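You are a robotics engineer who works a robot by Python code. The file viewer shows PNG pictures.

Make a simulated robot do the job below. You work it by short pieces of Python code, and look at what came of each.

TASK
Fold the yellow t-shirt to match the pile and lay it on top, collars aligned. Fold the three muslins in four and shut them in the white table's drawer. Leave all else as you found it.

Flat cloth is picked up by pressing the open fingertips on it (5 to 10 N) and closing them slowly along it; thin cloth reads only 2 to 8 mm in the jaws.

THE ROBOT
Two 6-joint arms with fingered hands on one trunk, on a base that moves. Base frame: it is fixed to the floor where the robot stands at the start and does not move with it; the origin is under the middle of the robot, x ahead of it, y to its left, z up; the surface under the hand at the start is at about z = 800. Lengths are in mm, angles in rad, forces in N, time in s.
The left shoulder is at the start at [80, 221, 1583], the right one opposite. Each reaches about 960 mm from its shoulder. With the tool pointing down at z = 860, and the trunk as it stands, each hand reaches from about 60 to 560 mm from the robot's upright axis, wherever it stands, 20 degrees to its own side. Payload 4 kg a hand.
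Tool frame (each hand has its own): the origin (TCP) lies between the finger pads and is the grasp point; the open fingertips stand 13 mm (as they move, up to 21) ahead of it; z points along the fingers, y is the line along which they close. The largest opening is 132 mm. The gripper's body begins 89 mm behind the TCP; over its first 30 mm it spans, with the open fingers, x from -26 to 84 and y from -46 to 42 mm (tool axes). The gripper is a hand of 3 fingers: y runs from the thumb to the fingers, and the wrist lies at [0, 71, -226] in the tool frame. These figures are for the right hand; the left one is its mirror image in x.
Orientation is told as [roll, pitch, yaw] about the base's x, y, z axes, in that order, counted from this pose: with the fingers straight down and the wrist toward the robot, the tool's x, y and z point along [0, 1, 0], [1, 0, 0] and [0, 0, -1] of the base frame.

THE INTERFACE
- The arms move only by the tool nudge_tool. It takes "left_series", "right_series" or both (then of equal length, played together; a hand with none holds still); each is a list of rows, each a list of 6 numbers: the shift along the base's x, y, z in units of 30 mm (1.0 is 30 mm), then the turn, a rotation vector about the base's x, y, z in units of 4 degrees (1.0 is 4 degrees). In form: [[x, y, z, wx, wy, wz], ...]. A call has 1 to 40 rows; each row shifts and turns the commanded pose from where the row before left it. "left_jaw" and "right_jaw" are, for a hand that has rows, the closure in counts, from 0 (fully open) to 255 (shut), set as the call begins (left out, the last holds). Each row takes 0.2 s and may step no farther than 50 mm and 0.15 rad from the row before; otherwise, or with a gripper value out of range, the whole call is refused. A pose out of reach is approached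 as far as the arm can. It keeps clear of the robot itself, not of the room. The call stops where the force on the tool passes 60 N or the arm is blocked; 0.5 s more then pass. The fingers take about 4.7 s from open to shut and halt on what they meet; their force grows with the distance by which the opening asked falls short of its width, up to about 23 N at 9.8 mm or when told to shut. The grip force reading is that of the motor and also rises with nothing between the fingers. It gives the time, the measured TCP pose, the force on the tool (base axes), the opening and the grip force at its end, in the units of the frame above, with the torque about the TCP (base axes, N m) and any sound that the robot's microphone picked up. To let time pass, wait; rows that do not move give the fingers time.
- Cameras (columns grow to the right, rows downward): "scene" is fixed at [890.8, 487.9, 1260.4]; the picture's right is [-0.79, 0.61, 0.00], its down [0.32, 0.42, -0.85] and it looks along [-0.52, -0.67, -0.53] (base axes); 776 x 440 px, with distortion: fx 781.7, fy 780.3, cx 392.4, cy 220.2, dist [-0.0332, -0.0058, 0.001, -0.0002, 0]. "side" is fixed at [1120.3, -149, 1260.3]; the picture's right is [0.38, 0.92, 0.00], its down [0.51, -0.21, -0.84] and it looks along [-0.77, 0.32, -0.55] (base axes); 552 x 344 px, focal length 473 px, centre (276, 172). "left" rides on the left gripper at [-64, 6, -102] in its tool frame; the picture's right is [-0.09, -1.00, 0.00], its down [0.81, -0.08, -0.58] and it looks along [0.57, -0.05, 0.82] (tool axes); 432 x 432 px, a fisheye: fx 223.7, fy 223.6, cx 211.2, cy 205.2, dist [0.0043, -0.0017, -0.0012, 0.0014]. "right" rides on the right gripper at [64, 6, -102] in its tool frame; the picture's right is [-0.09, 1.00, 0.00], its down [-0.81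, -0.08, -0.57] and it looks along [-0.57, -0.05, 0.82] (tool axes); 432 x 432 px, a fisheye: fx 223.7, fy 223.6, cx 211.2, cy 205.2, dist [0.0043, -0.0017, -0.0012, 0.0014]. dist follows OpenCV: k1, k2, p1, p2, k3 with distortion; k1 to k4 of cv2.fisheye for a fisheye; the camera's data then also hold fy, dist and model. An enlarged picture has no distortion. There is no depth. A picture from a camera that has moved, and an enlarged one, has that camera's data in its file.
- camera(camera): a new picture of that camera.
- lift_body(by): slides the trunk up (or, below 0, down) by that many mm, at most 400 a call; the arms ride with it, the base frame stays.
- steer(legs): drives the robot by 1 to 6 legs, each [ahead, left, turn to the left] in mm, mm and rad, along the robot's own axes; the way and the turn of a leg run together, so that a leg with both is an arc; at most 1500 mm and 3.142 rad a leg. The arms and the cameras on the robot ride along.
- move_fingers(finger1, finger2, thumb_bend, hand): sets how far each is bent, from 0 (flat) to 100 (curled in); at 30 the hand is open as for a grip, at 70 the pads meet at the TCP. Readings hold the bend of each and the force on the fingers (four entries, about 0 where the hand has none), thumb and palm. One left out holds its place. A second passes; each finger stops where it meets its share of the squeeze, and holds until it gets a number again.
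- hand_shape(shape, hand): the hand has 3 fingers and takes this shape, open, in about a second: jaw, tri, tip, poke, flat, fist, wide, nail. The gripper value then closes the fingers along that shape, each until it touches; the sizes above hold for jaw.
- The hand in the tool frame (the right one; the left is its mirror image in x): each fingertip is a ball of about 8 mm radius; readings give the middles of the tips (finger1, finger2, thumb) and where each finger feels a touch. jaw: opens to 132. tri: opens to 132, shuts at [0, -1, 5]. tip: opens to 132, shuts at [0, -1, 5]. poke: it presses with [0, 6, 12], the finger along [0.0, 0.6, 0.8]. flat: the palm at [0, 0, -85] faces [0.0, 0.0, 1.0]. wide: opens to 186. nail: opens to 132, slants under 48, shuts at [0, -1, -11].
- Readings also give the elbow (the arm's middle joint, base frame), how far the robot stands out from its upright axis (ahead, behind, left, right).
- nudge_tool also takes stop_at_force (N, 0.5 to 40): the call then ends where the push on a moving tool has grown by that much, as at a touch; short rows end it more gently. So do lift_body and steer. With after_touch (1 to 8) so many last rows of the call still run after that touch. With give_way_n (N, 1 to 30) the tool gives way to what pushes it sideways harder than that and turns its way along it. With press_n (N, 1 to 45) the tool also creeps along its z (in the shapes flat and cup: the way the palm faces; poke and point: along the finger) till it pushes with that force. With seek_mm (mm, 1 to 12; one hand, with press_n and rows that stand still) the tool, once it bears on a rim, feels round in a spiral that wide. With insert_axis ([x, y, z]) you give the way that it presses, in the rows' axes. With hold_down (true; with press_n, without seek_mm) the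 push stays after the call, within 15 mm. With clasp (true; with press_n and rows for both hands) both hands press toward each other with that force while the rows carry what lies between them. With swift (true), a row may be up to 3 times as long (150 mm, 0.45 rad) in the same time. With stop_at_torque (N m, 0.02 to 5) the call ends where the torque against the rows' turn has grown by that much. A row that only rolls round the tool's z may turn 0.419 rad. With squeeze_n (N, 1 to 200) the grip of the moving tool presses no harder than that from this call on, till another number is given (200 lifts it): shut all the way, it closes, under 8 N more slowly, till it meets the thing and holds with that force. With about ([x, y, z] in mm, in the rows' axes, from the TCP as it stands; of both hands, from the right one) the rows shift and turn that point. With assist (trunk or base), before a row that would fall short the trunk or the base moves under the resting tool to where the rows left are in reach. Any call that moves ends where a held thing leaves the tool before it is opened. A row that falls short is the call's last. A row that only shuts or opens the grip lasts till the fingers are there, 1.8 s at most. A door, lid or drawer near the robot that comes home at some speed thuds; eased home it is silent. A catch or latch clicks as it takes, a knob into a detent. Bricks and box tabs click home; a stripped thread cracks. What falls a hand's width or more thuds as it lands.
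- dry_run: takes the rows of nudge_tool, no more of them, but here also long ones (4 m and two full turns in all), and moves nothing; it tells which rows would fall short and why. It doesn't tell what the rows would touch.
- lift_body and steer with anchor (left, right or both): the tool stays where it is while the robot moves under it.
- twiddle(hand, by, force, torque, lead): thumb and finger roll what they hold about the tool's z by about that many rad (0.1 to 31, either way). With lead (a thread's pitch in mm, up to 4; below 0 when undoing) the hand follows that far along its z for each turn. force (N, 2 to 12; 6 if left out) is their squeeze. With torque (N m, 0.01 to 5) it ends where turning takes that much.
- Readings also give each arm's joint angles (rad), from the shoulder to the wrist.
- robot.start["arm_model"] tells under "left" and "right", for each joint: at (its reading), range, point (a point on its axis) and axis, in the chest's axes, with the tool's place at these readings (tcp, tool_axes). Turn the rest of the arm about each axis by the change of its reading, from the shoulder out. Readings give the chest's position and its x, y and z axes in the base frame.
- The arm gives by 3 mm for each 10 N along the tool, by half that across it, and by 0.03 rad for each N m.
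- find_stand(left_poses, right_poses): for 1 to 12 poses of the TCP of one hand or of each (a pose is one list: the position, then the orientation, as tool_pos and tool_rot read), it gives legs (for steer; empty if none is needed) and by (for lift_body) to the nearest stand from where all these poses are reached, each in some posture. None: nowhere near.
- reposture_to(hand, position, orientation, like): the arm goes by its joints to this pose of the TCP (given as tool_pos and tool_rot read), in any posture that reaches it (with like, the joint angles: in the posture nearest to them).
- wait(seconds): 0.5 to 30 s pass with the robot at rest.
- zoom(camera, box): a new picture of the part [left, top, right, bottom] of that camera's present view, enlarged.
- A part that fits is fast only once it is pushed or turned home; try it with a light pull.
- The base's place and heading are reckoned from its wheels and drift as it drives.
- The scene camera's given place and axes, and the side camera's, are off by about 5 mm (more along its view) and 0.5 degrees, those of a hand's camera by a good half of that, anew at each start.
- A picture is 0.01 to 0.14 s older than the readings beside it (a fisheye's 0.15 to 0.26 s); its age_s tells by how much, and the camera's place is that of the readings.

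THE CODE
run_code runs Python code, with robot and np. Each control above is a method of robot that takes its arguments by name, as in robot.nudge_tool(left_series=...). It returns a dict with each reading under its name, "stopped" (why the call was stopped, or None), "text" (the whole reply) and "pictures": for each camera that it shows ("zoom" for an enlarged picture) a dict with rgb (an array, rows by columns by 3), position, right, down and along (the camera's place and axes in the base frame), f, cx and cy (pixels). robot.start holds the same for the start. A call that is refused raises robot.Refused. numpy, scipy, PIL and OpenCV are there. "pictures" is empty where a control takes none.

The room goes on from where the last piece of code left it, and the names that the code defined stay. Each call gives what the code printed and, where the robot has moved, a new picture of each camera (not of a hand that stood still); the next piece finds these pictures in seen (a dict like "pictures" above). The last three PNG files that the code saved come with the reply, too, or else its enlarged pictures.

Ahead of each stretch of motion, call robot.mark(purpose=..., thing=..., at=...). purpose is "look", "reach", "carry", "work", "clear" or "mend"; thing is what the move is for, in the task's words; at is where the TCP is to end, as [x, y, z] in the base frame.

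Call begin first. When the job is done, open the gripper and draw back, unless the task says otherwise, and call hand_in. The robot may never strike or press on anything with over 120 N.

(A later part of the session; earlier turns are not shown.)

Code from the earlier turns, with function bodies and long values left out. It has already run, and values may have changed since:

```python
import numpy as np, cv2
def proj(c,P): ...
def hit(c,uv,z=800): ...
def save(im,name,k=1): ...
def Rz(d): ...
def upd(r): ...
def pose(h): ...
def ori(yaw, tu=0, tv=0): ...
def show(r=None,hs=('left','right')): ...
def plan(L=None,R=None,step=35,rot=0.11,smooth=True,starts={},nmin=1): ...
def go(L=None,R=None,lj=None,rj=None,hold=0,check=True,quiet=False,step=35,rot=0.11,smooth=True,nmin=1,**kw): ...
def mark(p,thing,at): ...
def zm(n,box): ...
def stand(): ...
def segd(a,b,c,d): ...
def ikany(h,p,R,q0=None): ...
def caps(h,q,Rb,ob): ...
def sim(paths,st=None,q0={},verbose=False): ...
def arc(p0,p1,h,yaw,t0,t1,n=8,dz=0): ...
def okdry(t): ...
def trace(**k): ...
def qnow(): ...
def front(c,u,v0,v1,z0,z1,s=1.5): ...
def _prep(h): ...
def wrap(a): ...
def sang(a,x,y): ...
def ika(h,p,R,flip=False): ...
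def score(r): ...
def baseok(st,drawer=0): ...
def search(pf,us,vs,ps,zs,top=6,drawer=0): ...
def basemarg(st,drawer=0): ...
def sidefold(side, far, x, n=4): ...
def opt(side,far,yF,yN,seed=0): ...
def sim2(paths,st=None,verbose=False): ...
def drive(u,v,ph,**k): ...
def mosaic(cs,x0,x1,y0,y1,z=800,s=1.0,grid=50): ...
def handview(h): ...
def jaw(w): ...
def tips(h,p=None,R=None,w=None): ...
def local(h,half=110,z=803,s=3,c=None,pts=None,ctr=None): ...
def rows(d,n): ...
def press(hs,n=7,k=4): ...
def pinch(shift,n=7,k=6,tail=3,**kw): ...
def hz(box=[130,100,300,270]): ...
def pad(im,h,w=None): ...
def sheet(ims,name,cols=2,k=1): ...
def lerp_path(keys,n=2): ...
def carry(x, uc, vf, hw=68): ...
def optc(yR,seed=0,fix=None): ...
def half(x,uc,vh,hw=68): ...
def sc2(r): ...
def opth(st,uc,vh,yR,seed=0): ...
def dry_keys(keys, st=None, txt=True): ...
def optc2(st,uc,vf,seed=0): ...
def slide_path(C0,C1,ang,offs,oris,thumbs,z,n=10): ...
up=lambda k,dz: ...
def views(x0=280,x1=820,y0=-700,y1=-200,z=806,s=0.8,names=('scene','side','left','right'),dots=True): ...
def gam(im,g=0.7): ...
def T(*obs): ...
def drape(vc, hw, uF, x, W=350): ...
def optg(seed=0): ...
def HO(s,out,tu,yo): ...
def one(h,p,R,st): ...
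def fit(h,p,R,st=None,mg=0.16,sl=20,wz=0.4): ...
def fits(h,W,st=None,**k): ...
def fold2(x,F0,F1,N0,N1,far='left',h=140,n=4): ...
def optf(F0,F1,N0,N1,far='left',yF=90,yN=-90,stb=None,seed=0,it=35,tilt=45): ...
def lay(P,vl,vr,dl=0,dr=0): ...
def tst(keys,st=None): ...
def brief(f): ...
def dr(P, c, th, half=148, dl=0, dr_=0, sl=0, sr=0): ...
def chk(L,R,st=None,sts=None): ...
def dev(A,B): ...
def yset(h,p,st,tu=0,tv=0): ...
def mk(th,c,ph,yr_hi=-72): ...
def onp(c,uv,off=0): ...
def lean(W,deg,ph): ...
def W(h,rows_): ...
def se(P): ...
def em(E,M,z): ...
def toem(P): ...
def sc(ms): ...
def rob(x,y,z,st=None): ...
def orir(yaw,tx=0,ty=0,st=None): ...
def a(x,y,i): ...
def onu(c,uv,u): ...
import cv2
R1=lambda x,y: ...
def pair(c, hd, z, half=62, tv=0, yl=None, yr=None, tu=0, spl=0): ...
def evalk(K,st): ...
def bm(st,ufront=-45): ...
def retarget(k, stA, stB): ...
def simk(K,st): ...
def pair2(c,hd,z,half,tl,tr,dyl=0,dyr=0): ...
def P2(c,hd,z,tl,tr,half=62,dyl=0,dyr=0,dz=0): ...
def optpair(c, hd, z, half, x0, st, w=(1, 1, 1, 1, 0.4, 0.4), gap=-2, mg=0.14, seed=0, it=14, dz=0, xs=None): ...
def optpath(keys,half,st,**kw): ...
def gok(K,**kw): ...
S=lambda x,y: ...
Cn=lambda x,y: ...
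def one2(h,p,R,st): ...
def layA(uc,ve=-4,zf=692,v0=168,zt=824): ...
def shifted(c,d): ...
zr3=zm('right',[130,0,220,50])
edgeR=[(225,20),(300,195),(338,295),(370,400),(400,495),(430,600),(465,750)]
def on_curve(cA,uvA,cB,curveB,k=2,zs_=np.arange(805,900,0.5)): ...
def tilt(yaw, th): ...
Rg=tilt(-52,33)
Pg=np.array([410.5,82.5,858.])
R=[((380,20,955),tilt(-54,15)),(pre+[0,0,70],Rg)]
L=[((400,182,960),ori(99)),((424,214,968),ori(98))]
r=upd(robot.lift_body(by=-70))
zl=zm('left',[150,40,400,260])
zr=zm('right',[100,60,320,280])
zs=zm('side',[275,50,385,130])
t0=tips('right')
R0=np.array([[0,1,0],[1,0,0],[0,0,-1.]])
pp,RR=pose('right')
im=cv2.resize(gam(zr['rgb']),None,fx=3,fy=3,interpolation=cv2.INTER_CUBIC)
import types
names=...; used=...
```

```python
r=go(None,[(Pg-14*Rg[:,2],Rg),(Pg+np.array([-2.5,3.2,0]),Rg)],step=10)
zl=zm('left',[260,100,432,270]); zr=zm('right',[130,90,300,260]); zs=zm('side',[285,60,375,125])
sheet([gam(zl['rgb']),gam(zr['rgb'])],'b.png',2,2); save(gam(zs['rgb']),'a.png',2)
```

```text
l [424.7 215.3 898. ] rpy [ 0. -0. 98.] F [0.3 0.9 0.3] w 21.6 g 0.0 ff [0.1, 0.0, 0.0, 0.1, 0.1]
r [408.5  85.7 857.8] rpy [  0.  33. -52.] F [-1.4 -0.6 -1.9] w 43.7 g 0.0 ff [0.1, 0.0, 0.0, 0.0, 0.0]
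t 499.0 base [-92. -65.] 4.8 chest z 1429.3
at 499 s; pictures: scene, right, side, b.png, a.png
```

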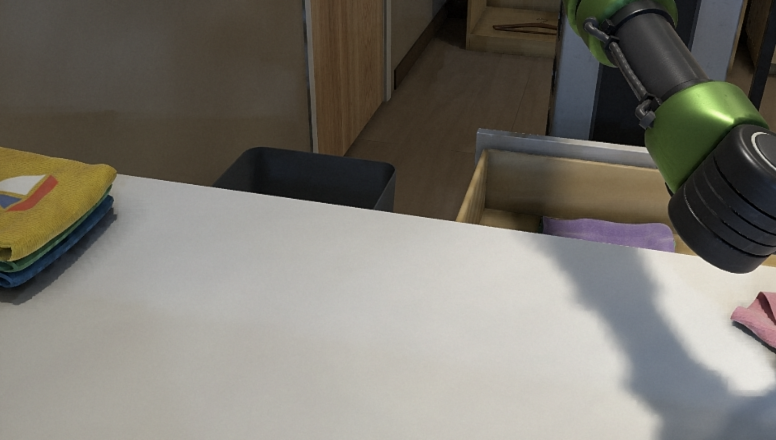

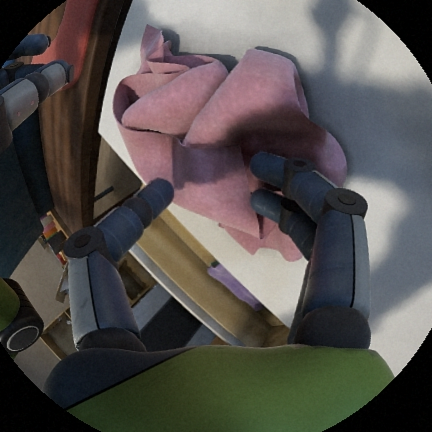

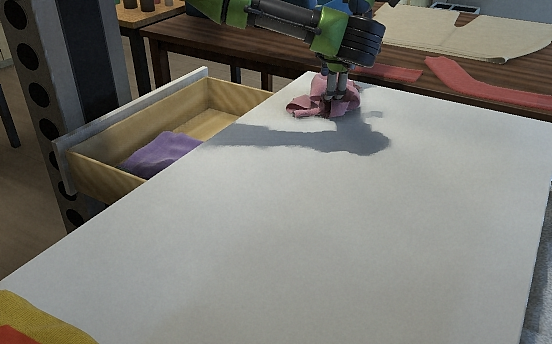

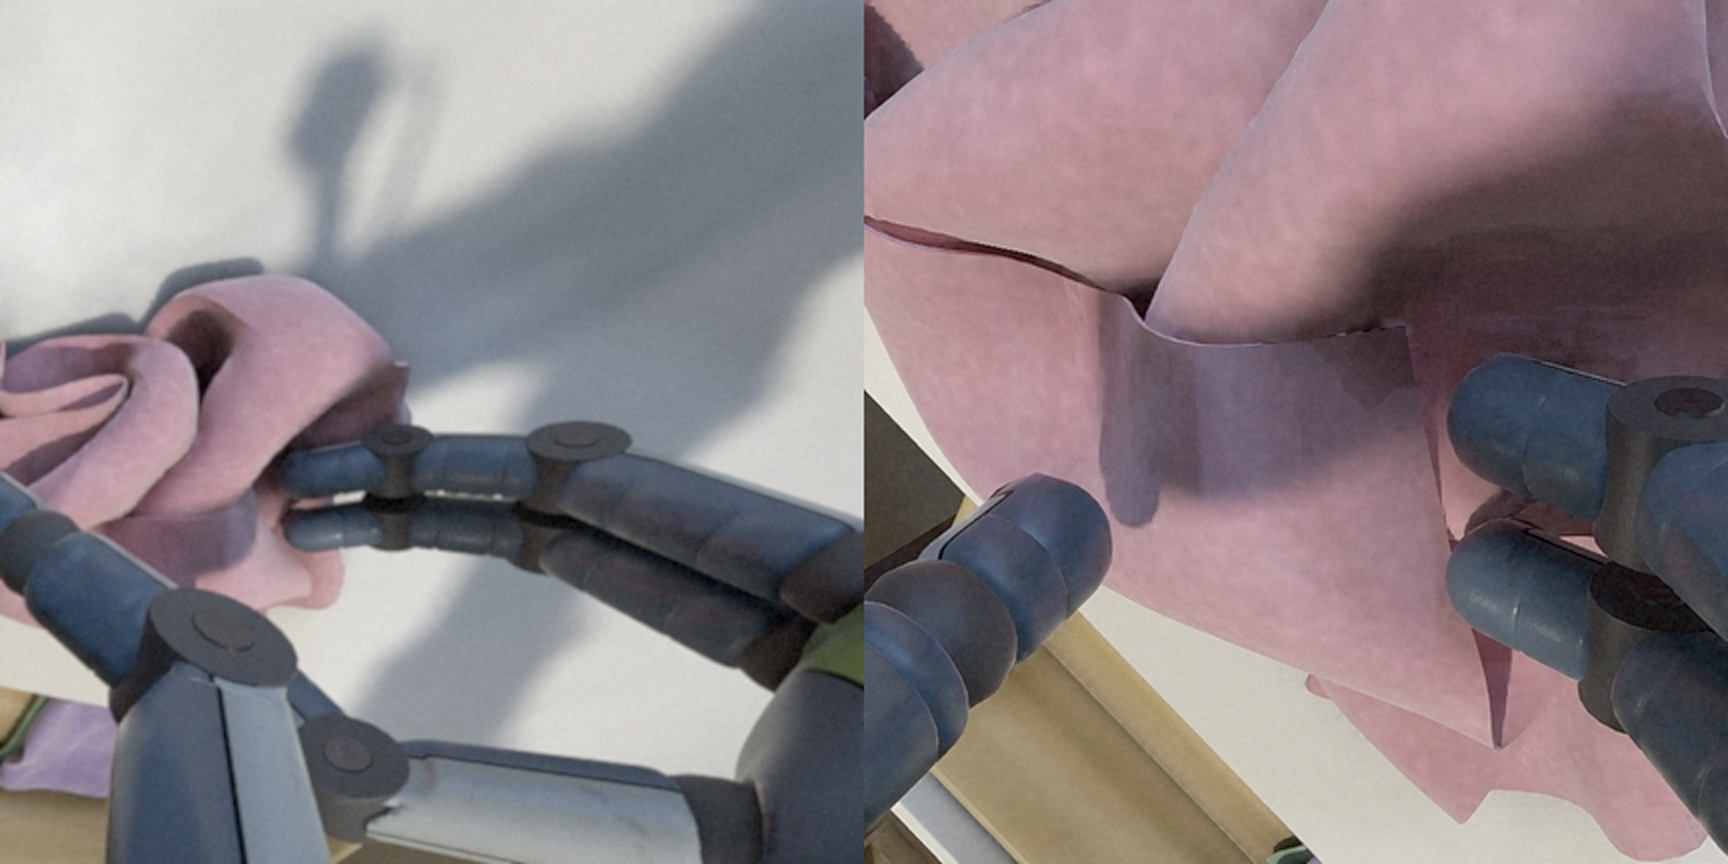

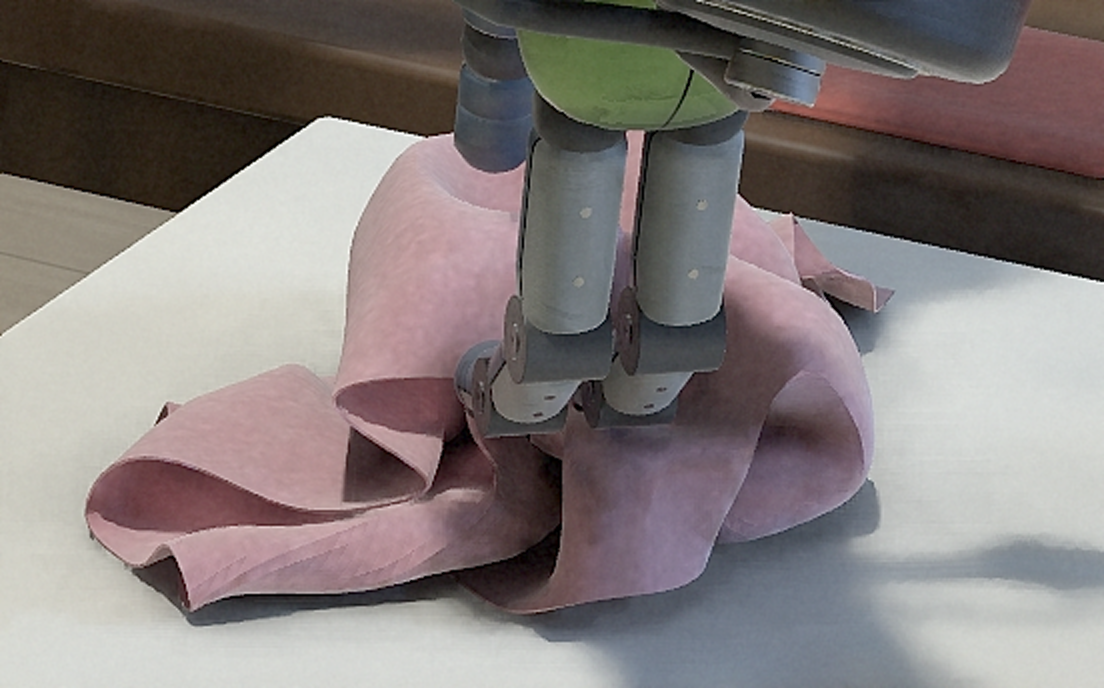

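```python
print('tip'); T((zl,(250/2,488/2)),(zr,((1405-864)/2,326/2)))
print('S'); T((zl,(306/2,596/2)),(zr,((1497-864)/2,747/2)))
eL=[(250,488),(262,520),(285,555),(306,585)]
for uv in [(1405,326),(1420,400),(1437,480),(1450,545)]:
    b=on_curve(zr,((uv[0]-864)/2,uv[1]/2),zl,eL); print(uv,round(b[0],1),b[1].round())
print(tips('right').round())
zl2=zm('left',[300,170,380,250]); zr2=zm('right',[200,120,290,230])
sheet([gam(zl2['rgb']),gam(zr2['rgb'])],'b.png',2,2)
```

```text
tip
[428.  92. 839.] [3.7, 3.7]
S
[389.  42. 838.] [1.3, 1.3]
(1405, 326) 0.3 [429.  93. 834.]
(1420, 400) 0.1 [423.  86. 834.]
(1437, 480) 0.3 [415.  77. 833.]
(1450, 545) 0.2 [409.  69. 834.]
[[432.  75. 837.]
 [413.  61. 837.]
 [392. 108. 872.]]
at 499 s; pictures: b.png
```

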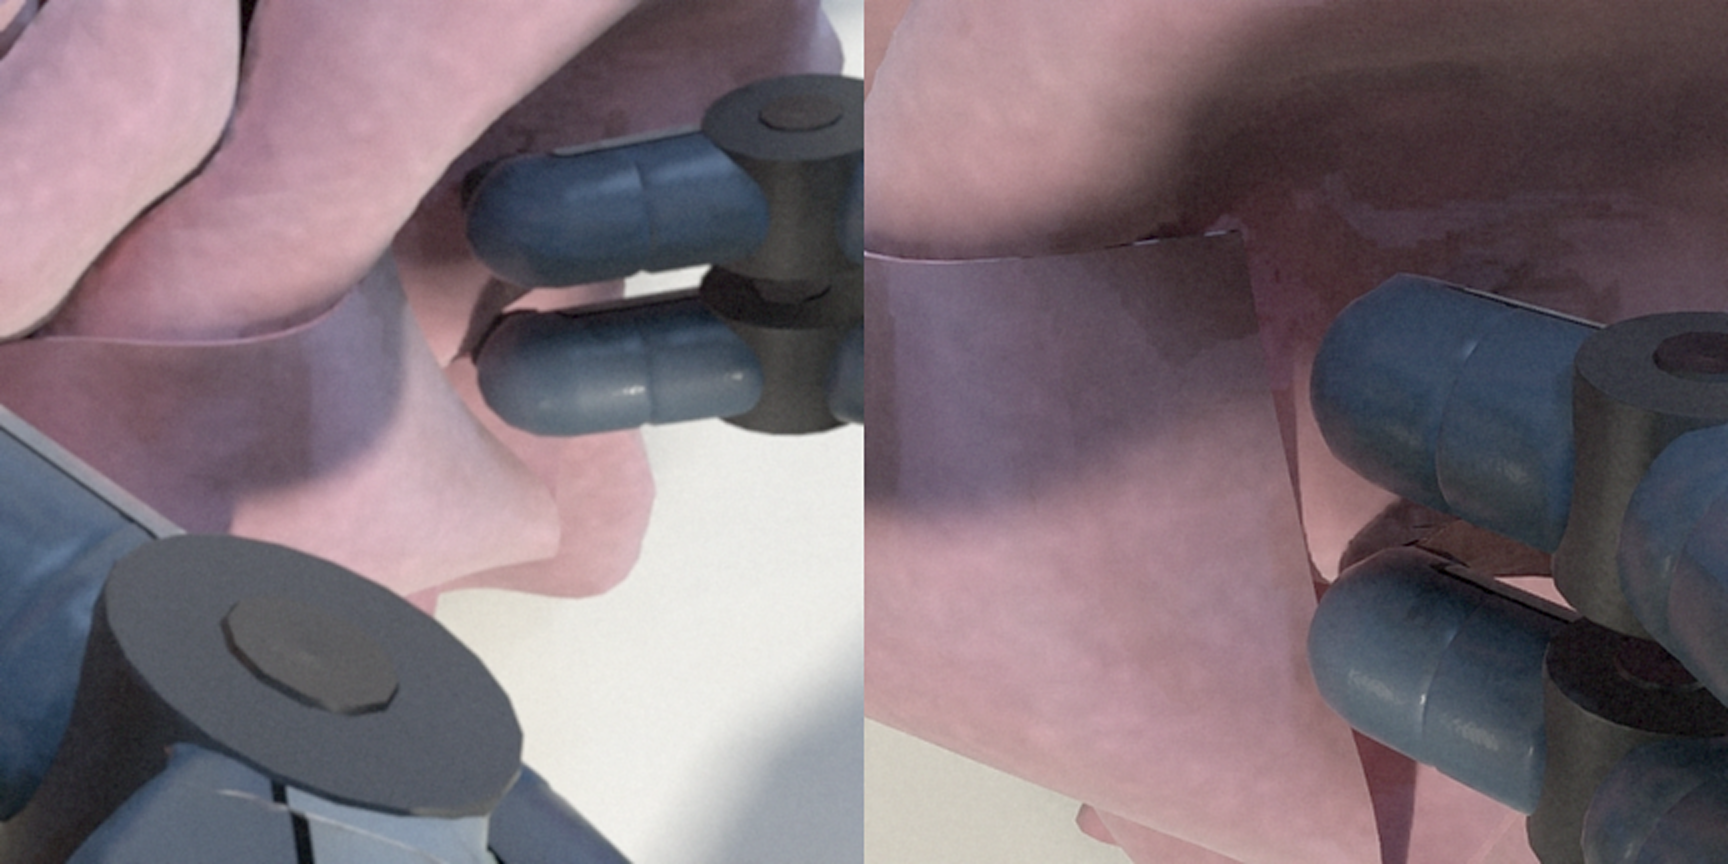

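```python
pp,RR=pose('right')
r=go(None,[(pp+[-2,0,-16],Rg)],step=6,stop_at_force=4)
zl2=zm('left',[290,150,390,250]); zr2=zm('right',[170,110,300,240]); zs=zm('side',[285,60,375,125])
sheet([gam(zl2['rgb']),gam(zr2['rgb'])],'b.png',2,2); save(gam(zs['rgb']),'a.png',2)
```

```text
l [424.7 215.2 897.9] rpy [ 0. -0. 98.] F [0.2 0.8 0.4] w 21.6 g 0.1 ff [0.0, 0.1, 0.1, 0.0, 0.0]
r [406.3  85.4 842.1] rpy [ -0.  33. -52.] F [-1.8 -0.6 -1.5] w 43.7 g 0.1 ff [0.1, 0.0, 0.0, 0.0, 0.0]
t 500.7 base [-92. -65.] 4.8 chest z 1429.3
at 501 s; pictures: scene, right, side, b.png, a.png
```

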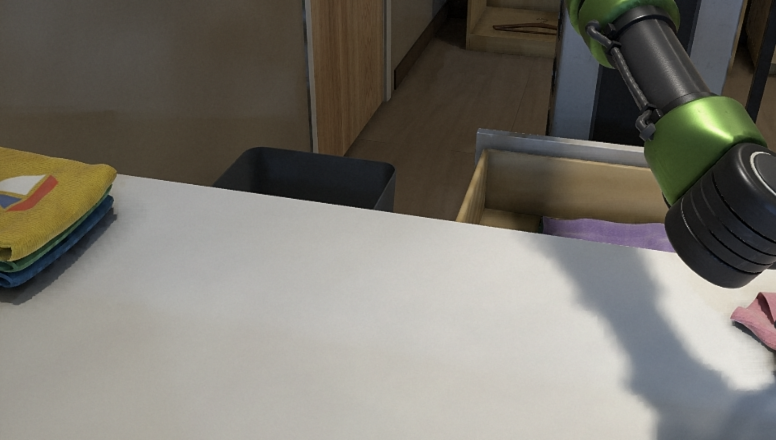

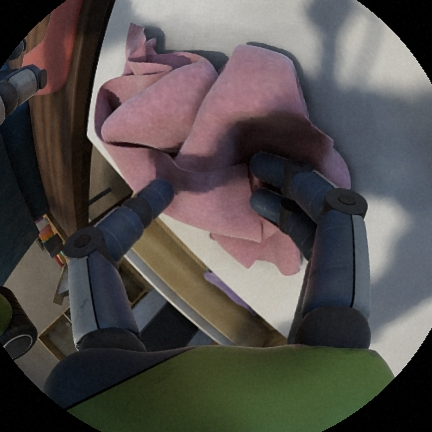

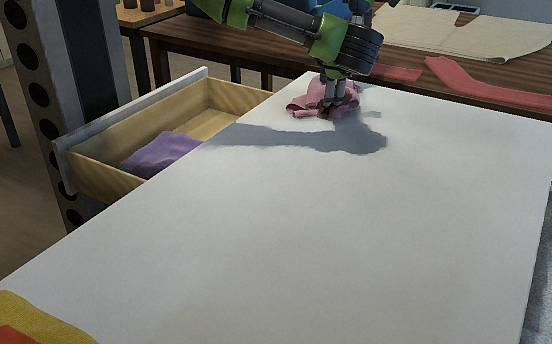

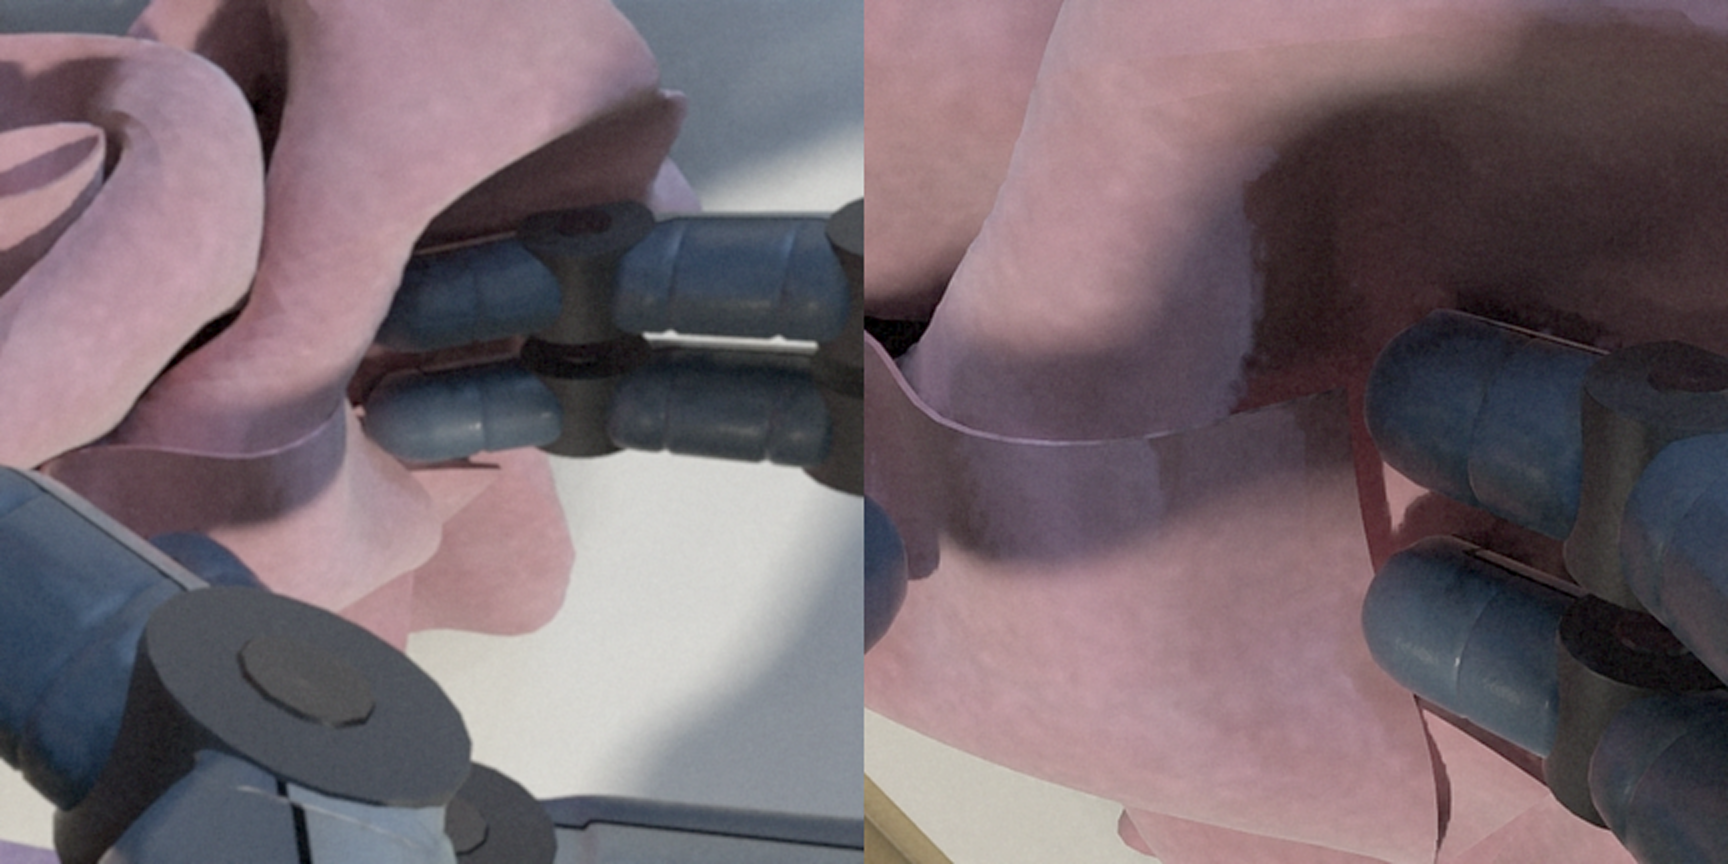

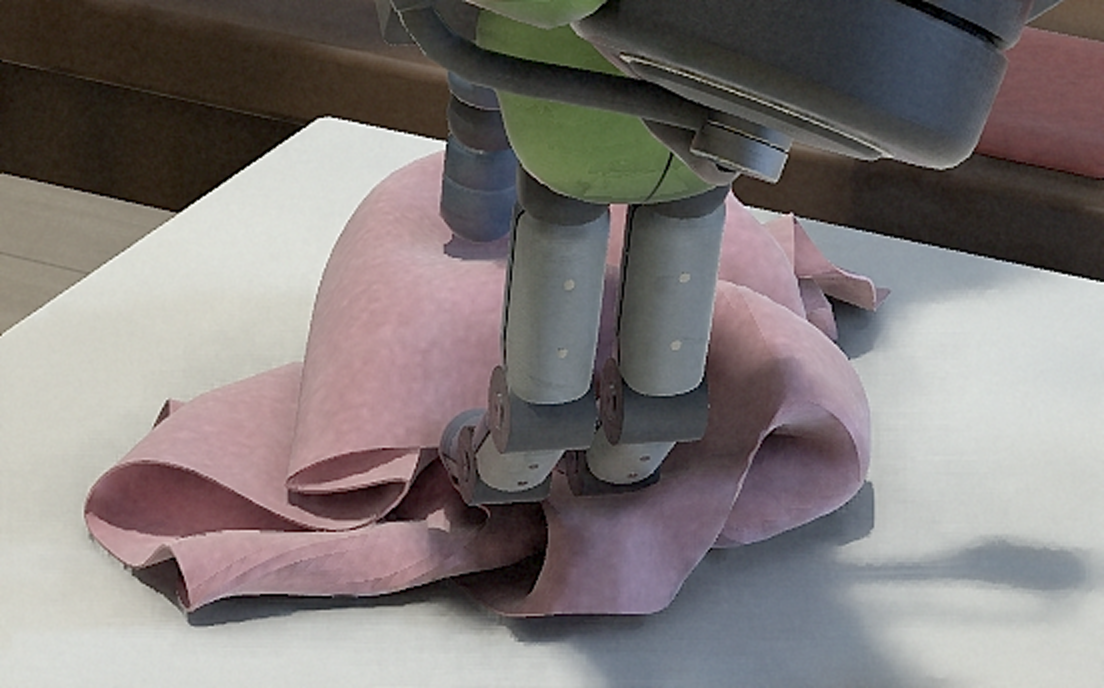

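```python
eL=[(335,375),(345,395),(362,420),(385,447),(412,472),(432,495),(442,525)]
for uv in [(1345,393),(1355,460),(1365,520),(1378,565),(1415,695),(1438,790)]:
    b=on_curve(zr2,((uv[0]-864)/2,uv[1]/2),zl2,eL); print(uv,round(b[0],1),b[1].round())
e2L=[(345,395),(325,430),(290,450),(240,456),(180,450),(120,444),(60,455)]
for uv in [(1290,403),(1200,425),(1100,441),(1000,440),(940,420),(900,385)]:
    b=on_curve(zr2,((uv[0]-864)/2,uv[1]/2),zl2,e2L); print('e2',uv,round(b[0],1),b[1].round())
print(tips('right').round())
zl=zm('left',[170,90,300,220]); zr=zm('right',[100,10,200,110]); zs2=zm('side',[340,70,380,105])
sheet([gam(zl['rgb']),gam(zr['rgb'])],'b.png',2,2); save(gam(zs2['rgb']),'a.png',1.5)
```

```text
(1345, 393) 5.1 [420.  83. 817.]
(1355, 460) 0.4 [415.  78. 818.]
(1365, 520) 0.0 [411.  73. 818.]
(1378, 565) 0.6 [409.  69. 818.]
(1415, 695) 0.4 [402.  56. 822.]
(1438, 790) 0.0 [396.  47. 823.]
e2 (1290, 403) 0.5 [425.  85. 831.]
e2 (1200, 425) 0.7 [421.  89. 837.]
e2 (1100, 441) 0.1 [393.  99. 816.]
e2 (1000, 440) 0.0 [415. 100. 848.]
e2 (940, 420) 0.0 [414. 104. 850.]
e2 (900, 385) 0.3 [410. 110. 847.]
[[430.  74. 821.]
 [410.  60. 822.]
 [389. 107. 856.]]
at 501 s; pictures: b.png, a.png
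```

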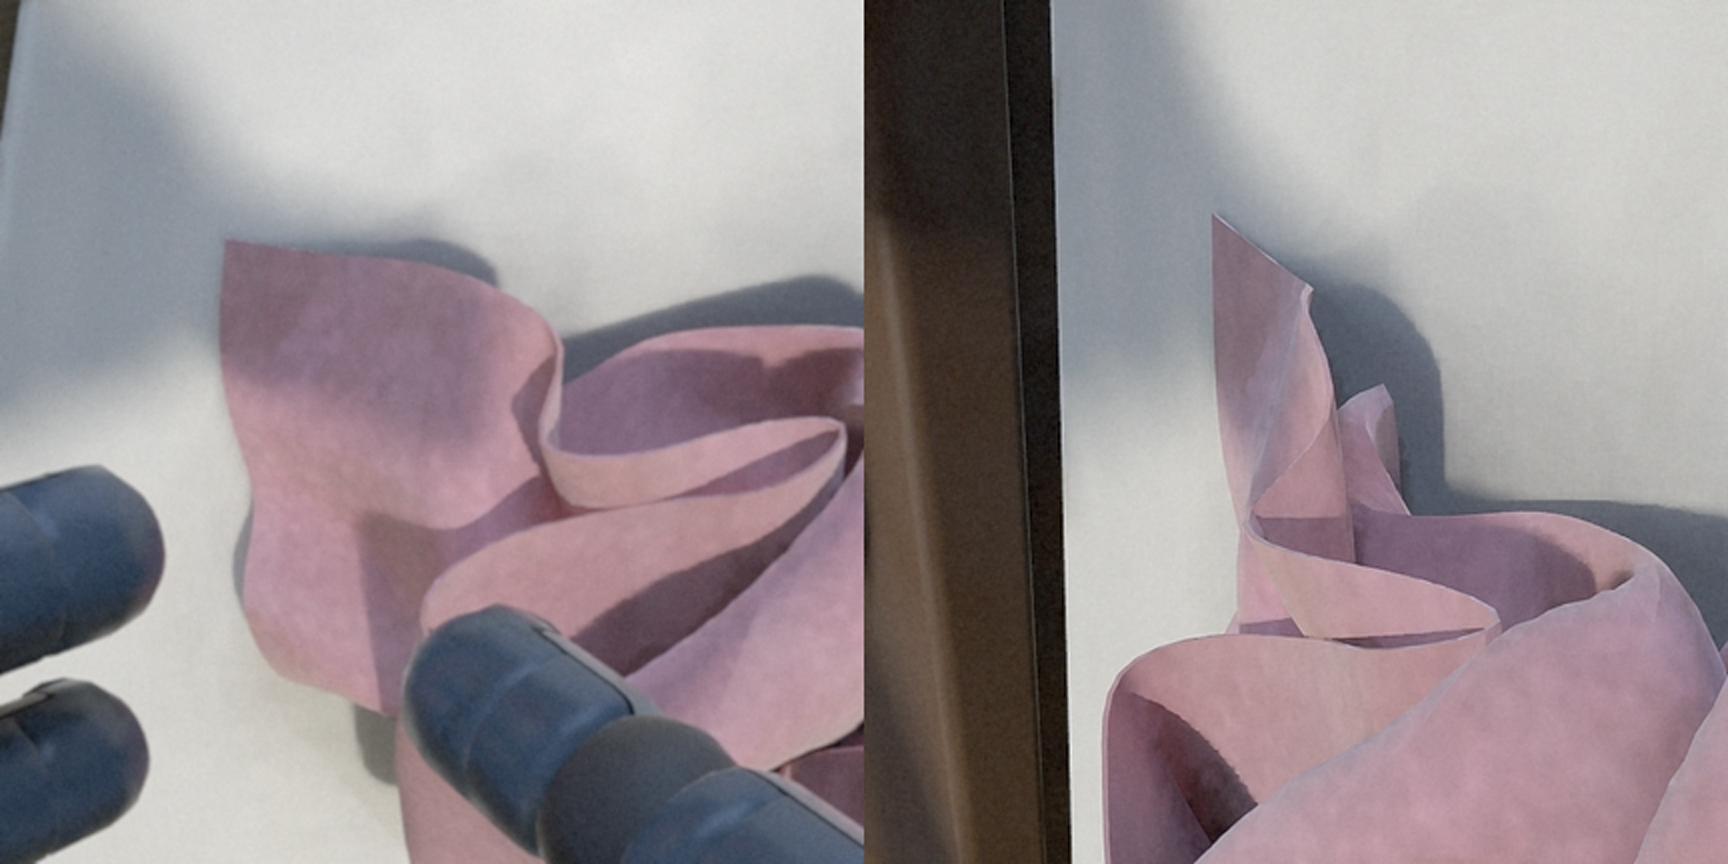

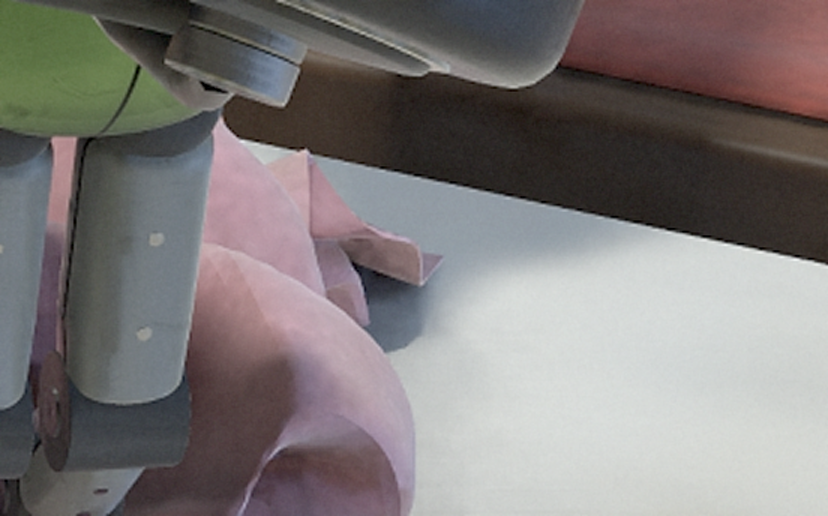

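```python
def TT(a,b): return T((zl,(a[0]/2,a[1]/2)),(zr,((b[0]-864)/2,b[1]/2)))
print('tip'); TT((226,240),(1213,214))
print('top bend'); TT((553,460),(1250,528))
print('pleat'); TT((843,428),(1497,618))
print('collar'); TT((425,600),(1112,690))
eR=[(1213,214),(1260,250),(1312,290),(1303,315),(1320,360),(1335,400),(1300,445),(1265,490),(1250,528)]
for uv in [(300,250),(380,258),(450,272),(510,298),(550,325),(562,360),(548,410)]:
    b=on_curve(zl,(uv[0]/2,uv[1]/2),zr,[(a-864,b_) for a,b_ in eR],zs_=np.arange(802,870,0.5)); print(uv,round(b[0],1),b[1].round(),b[2].round())
print('left edge',[hit(zl,(a/2,b/2),804).round() for a,b in [(220,330),(235,420),(252,500),(245,600),(275,675),(350,700)]])
print('under corner',[hit(zr,((1382-864)/2,385/2),z).round() for z in (804,810,816)], T((zr,((1382-864)/2,385/2)),(zs2,(366/1.5,322/1.5))))
print('low wall',[hit(zl,(a/2,b/2),z).round() for a,b,z in [(565,385,812),(640,342,825),(740,327,838)]])
```

```text
tip
[442. 226. 799.] [0.3, 0.3]
top bend
[433. 178. 833.] [0.1, 0.1]
pleat
[446. 143. 834.] [0.0, 0.0]
collar
[410. 189. 841.] [2.6, 2.6]
(300, 250) 0.0 [446. 216. 810.] [336. 204.]
(380, 258) 0.0 [449. 206. 816.] [352. 216.]
(450, 272) 0.0 [449. 195. 812.] [440. 284.]
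(510, 298) 0.6 [449. 188. 820.] [439. 317.]
(550, 325) 0.4 [447. 182. 822.] [460. 369.]
(562, 360) 0.7 [444. 179. 824.] [454. 419.]
(548, 410) 0.7 [438. 180. 828.] [416. 474.]
left edge [array([431., 225., 804.]), array([418., 219., 804.]), array([405., 214., 804.]), array([388., 211., 804.]), array([375., 202., 804.]), array([373., 188., 804.])]
[446. 183. 811.] [0.3, 0.3]
under corner [array([443., 190., 804.]), array([445., 184., 810.]), array([448., 179., 816.])] [445.97111357 183.23029984 811.19196207]
low wall [array([437., 174., 812.]), array([449., 170., 825.]), array([456., 163., 838.])]
at 501 s; pictures: none, as the robot has not moved
```

```python
st=stand()
for cz in (1490,1505,1520):
    stt=(st[0],st[1],st[2],cz)
    print(cz,[ (y,z)+tuple(np.round(one2('left',(417,204,z),ori(y),stt)[:2],2).tolist()) for y,z in [(8,815),(15,815),(8,840),(15,850),(30,865),(50,880)]])
for stt in [(-92,-65,0,1520),(-92,-30,0,1520),(-88,-65,-5,1530)]:
    print(stt,bm(stt),[ (y,z)+tuple(np.round(one2('left',(417,204,z),ori(y),stt)[:2],2).tolist()) for y,z in [(8,815),(15,815),(8,840),(15,850),(30,865),(50,880)]])
def det(h,p,R,st):
    Rb=Rz(st[2]); ob=np.array([st[0],st[1],st[3]])+Rb@[4.7,0,0]
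    q,over,mg,sh,el,w=ika(h,Rb.T@(np.array(p,float)-ob),Rb.T@R); return np.round(q,2),np.round(mg,2)
print(det('left',(417,204,815),ori(8),(st[0],st[1],st[2],1510)))
```

```text
1490 [(8, 815, 0.02, 32.37), (15, 815, 0.03, 32.98), (8, 840, -0.08, 48.46), (15, 850, -0.11, 55.37), (30, 865, -0.12, 68.36), (50, 880, -0.07, 87.29)]
1505 [(8, 815, 0.09, 22.47), (15, 815, 0.09, 23.06), (8, 840, -0.02, 38.87), (15, 850, -0.05, 45.9), (30, 865, -0.07, 59.05), (50, 880, -0.03, 78.05)]
1520 [(8, 815, 0.17, 12.38), (15, 815, 0.17, 12.97), (8, 840, 0.04, 29.09), (15, 850, 0.0, 36.24), (30, 865, -0.02, 49.54), (50, 880, 0.02, 68.61)]
(-92, -65, 0, 1520) (145, 67) [(8, 815, 0.11, 25.32), (15, 815, 0.11, 25.8), (8, 840, -0.0, 42.35), (15, 850, -0.04, 49.51), (30, 865, -0.06, 62.72), (50, 880, -0.02, 81.55)]
(-92, -30, 0, 1520) (126, 67) [(8, 815, 0.1, 27.36), (15, 815, 0.11, 28.26), (8, 840, -0.01, 44.44), (15, 850, -0.03, 52.07), (30, 865, -0.05, 66.24), (50, 880, 0.01, 86.21)]
(-88, -65, -5, 1530) (142, 56) [(8, 815, 0.1, 33.8), (15, 815, 0.1, 34.13), (8, 840, -0.01, 51.42), (15, 850, -0.04, 58.67), (30, 865, -0.06, 71.84), (50, 880, -0.02, 90.38)]
(array([ 0.02,  0.51,  0.  ,  0.69,  0.03, -1.89,  0.04]), array([1.85, 1.66, 0.65, 2.84, 0.11, 2.96]))
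at 501 s; pictures: none, as the robot has not moved
```

```python
mark('clear','pink muslin',[400,-30,900])
pp,RR=pose('right')
r=go(None,[(pp+[4,-6,22],Rg),((415,35,895),tilt(-58,28)),((385,-40,890),tilt(-70,20))],step=22)
mark('reach','pink muslin',[417,204,818])
r=upd(robot.lift_body(by=91,anchor='left')); show(r)
st=stand()
L=[((422,213,876),ori(60,-7,0)),((420,208,850),ori(18,-7,0)),((418,205,838),ori(8,-3,0))]
plan(L,None); print(sim2(trace()))
r=go(L,None,lj=jaw(24),step=25)
sheet([gam(local('left',70,803,6)),gam(zm('left',[100,60,320,280])['rgb'])],'b.png',2,1)
```

```text
l [424.9 214.9 898. ] rpy [ 0. -0. 98.] F [0.1 1.  0.2] w 21.6 g 0.1 ff [0.0, 0.0, 0.0, 0.0, 0.0]
r [384.6 -40.6 890.4] rpy [  0.  20. -70.] F [-1.5 -0.1 -1.9] w 43.7 g 0.1 ff [0.1, 0.1, 0.1, 0.0, 0.1]
t 502.9 base [-92. -65.] 4.8 chest z 1429.3 
l [424.7 214.7 898. ] rpy [ 0. -0. 98.] F [0.4 1.1 0.2] w 21.6 g 0.0 ff [0.0, 0.2, 0.0, 0.1, 0.1]
r [384.9 -40.4 981.1] rpy [  0.  20. -70.] F [-1.3 -0.  -2.3] w 43.7 g 0.1 ff [0.0, 0.0, 0.0, 0.0, 0.1]
t 504.9 base [-92. -65.] 4.8 chest z 1520.7 
{'slack': 38, 'marg': 0.05, 'gap': 999, 'body': 88, 'vmin': 107, 'zlow': 905}
l [417.6 204.9 838.1] rpy [-1. -3.  8.] F [0.3 0.8 0.2] w 21.6 g 0.0 ff [0.0, 0.0, 0.0, 0.1, 0.1]
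r [385.  -40.3 981.8] rpy [  0.  20. -70.] F [-1.5 -0.4 -2.3] w 43.7 g 0.0 ff [0.0, 0.0, 0.0, 0.0, 0.1]
t 508.4 base [-92. -65.] 4.8 chest z 1520.6
at 508 s; pictures: scene, right, left, side, b.png
```

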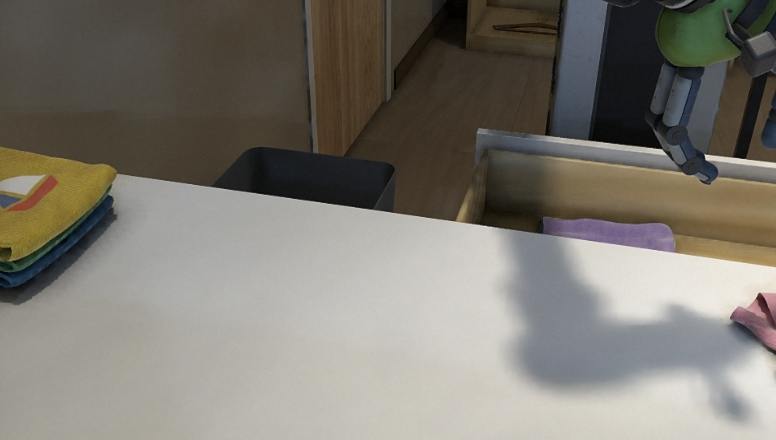

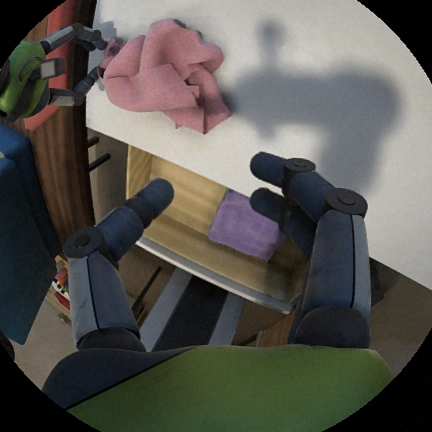

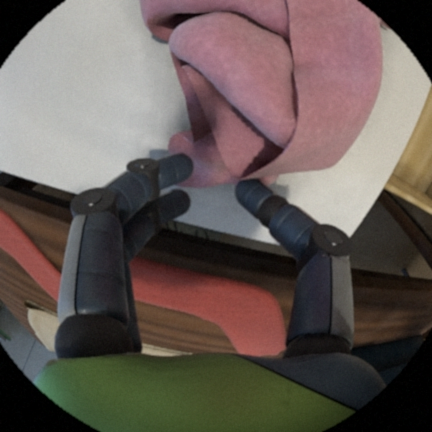

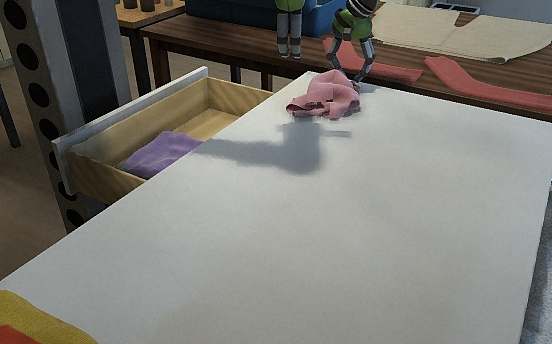

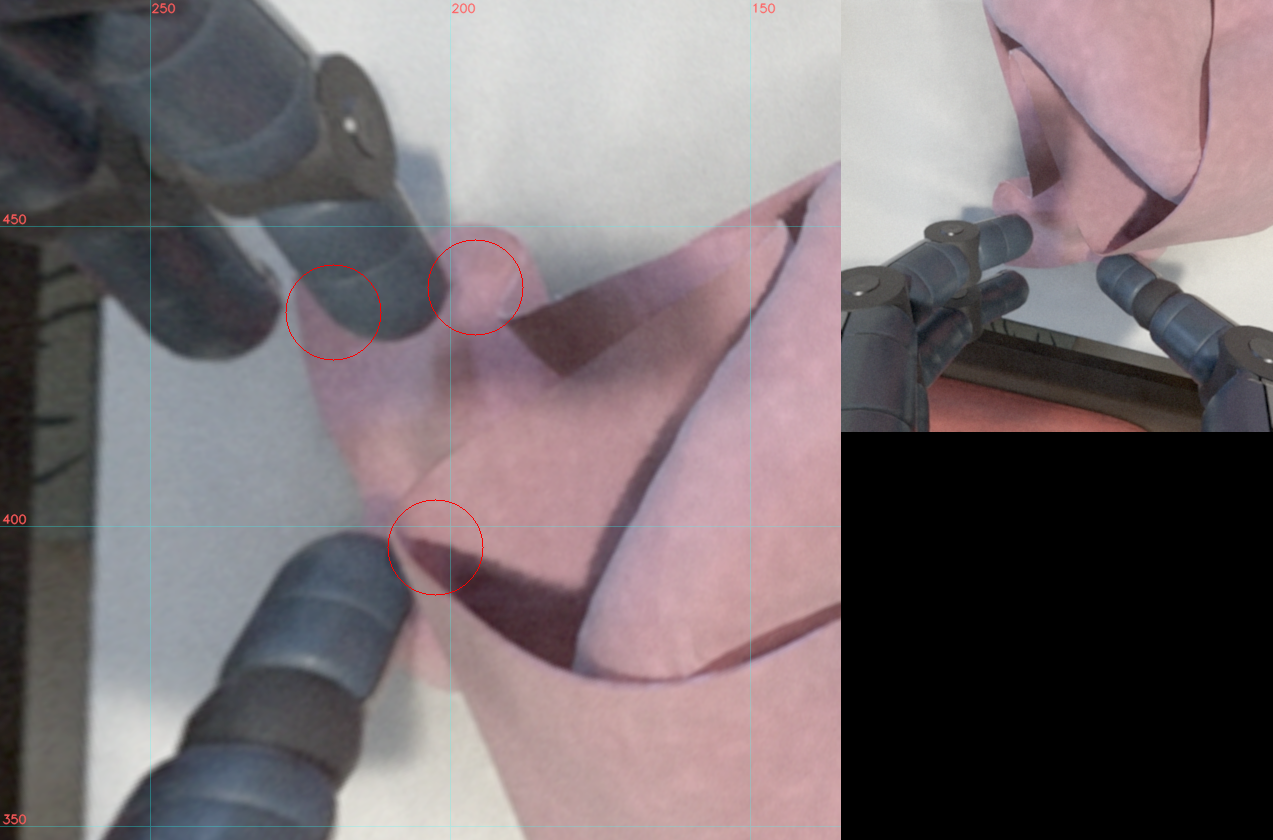

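```python
r=go([((417,203,821),ori(8))],None,step=10)
r=press(['left'],7,3); show(r)
r=pinch({'left':(-7,-1,0)},k=3,tail=6); show(r)
mark('work','pink muslin',[412,205,870])
r=go([((411,204,845),ori(14,-6,0)),((412,206,872),ori(40,-10,0))],None,step=16)
sheet([gam(zm('left',[100,60,320,280])['rgb']),gam(zm('right',[50,0,250,150])['rgb'])],'b.png',2,2)
```

```text
l [417.6 202.9 820.5] rpy [ 0. -0.  8.] F [0.6 0.8 0.8] w 21.6 g 0.0 ff [0.0, 0.1, 0.0, 0.1, 0.0]
r [384.8 -40.4 981.9] rpy [  0.  20. -70.] F [-1.2 -0.4 -2.2] w 43.7 g 0.0 ff [0.0, 0.1, 0.0, 0.0, 0.0]
t 509.4 base [-92. -65.] 4.8 chest z 1520.6 
l [418.1 202.9 815.8] rpy [ 0. -0.  8.] F [0.  0.9 3.7] w 23.9 g 0.0 ff [0.0, 0.0, 0.1, 0.1, 0.0]
r [384.7 -40.5 981.9] rpy [  0.  20. -70.] F [-1.3 -0.2 -2. ] w 43.7 g 0.0 ff [0.1, 0.0, 0.1, 0.0, 0.0]
t 510.6 base [-92. -65.] 4.8 chest z 1520.6 
l [411.2 201.6 816.5] rpy [ 0. -0.  8.] F [0.1 1.4 7.2] w 0.0 g 22.6 ff [0.0, 0.1, 0.0, 0.0, 0.0]
r [384.5 -40.6 982. ] rpy [  0.  20. -70.] F [-1.2 -0.6 -2.3] w 43.7 g 0.1 ff [0.0, 0.0, 0.1, 0.0, 0.1]
t 512.6 base [-92. -65.] 4.8 chest z 1520.6 
l [410.8 206.5 869.6] rpy [-6. -7. 40.] F [ 0.7  1.1 -0.8] w 0.0 g 23.2 ff [0.0, 0.0, 0.1, 0.0, 0.0]
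r [385.  -40.3 981.8] rpy [  0.  20. -70.] F [-1.1 -0.4 -1.8] w 43.7 g 0.0 ff [0.0, 0.0, 0.0, 0.0, 0.0]
t 514.4 base [-92. -65.] 4.8 chest z 1520.6
at 514 s; pictures: scene, left, side, b.png
```

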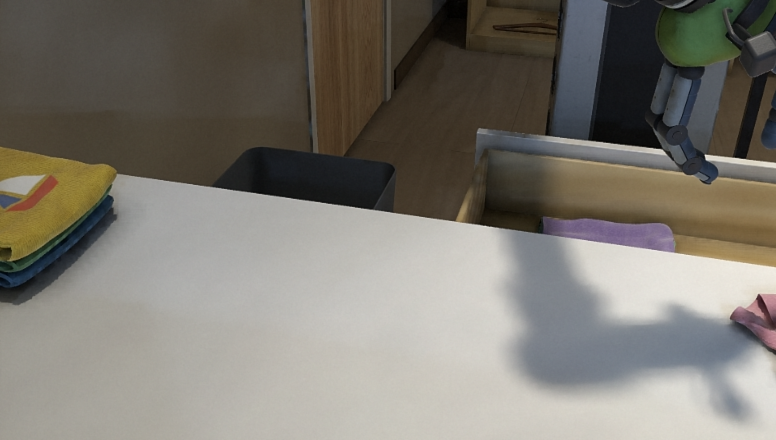

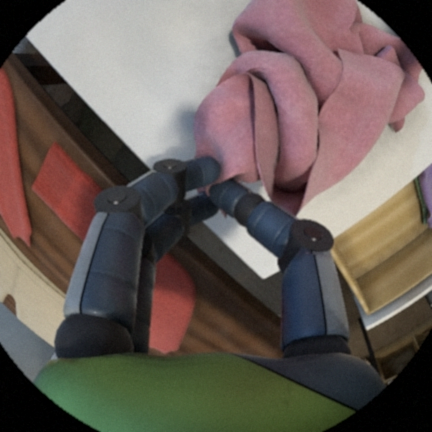

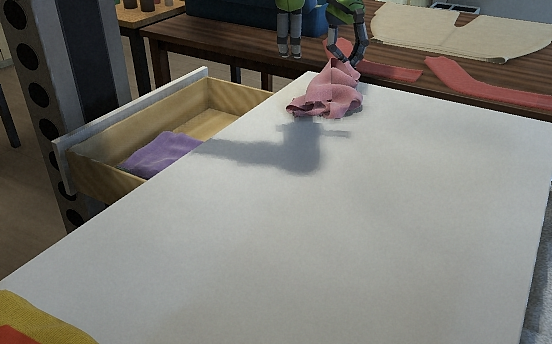

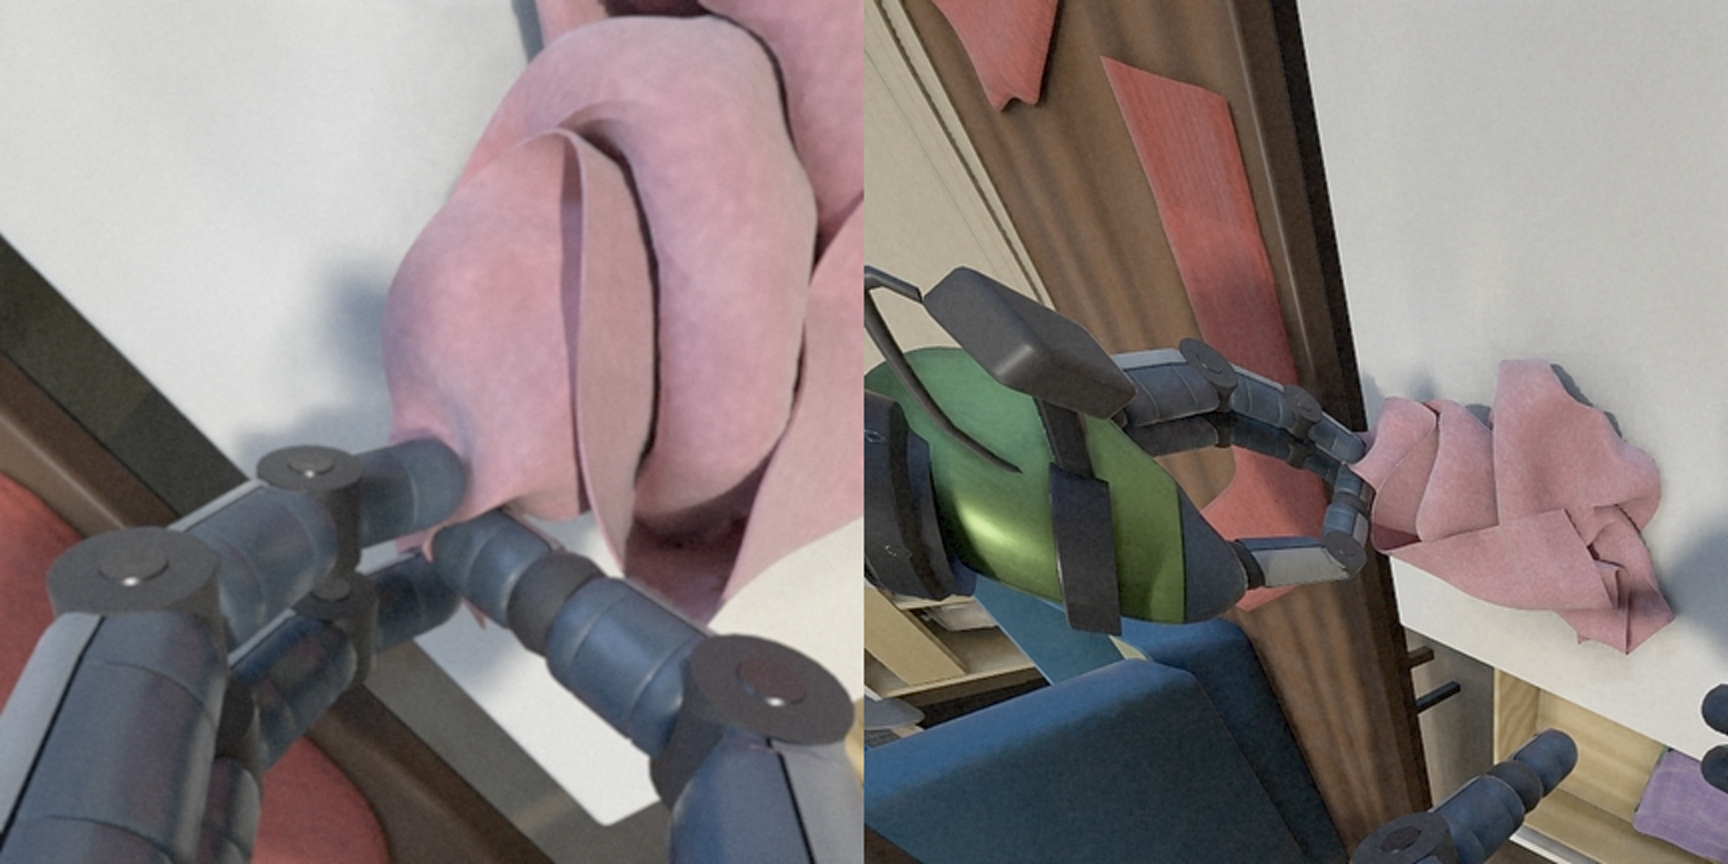

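```python
st=stand()
for z in (960,1060,1160,1220):
    print(z,[(y,tu)+tuple(np.round(one2('left',(395,170,z),ori(y,tu,0),st)[:2],2).tolist()) for y in (60,80,100) for tu in (-15,-30)])
L=[((408,198,950),ori(68,-18,0)),((402,185,1060),ori(85,-26,0))]
plan(L,None); print(sim2(trace()))
```

```text
960 [(60, -15, 0.05, 193.37), (60, -30, 0.27, 226.27), (80, -15, 0.24, 205.0), (80, -30, 0.45, 230.25), (100, -15, 0.46, 217.83), (100, -30, 0.67, 234.68)]
1060 [(60, -15, -0.18, 250.38), (60, -30, 0.03, 290.85), (80, -15, 0.02, 264.78), (80, -30, 0.23, 298.17), (100, -15, 0.24, 280.78), (100, -30, 0.43, 306.27)]
1160 [(60, -15, -0.38, 291.35), (60, -30, -0.2, 339.78), (80, -15, -0.18, 308.62), (80, -30, 0.01, 351.17), (100, -15, 0.03, 328.02), (100, -30, 0.24, 363.9)]
1220 [(60, -15, -0.48, 306.16), (60, -30, -0.33, 358.88), (80, -15, -0.28, 324.98), (80, -30, -0.11, 372.88), (100, -15, -0.09, 346.25), (100, -30, 0.12, 388.65)]
{'slack': 93, 'marg': 0.07, 'gap': 999, 'body': 63, 'vmin': 107, 'zlow': 935}
at 514 s; pictures: none, as the robot has not moved
```

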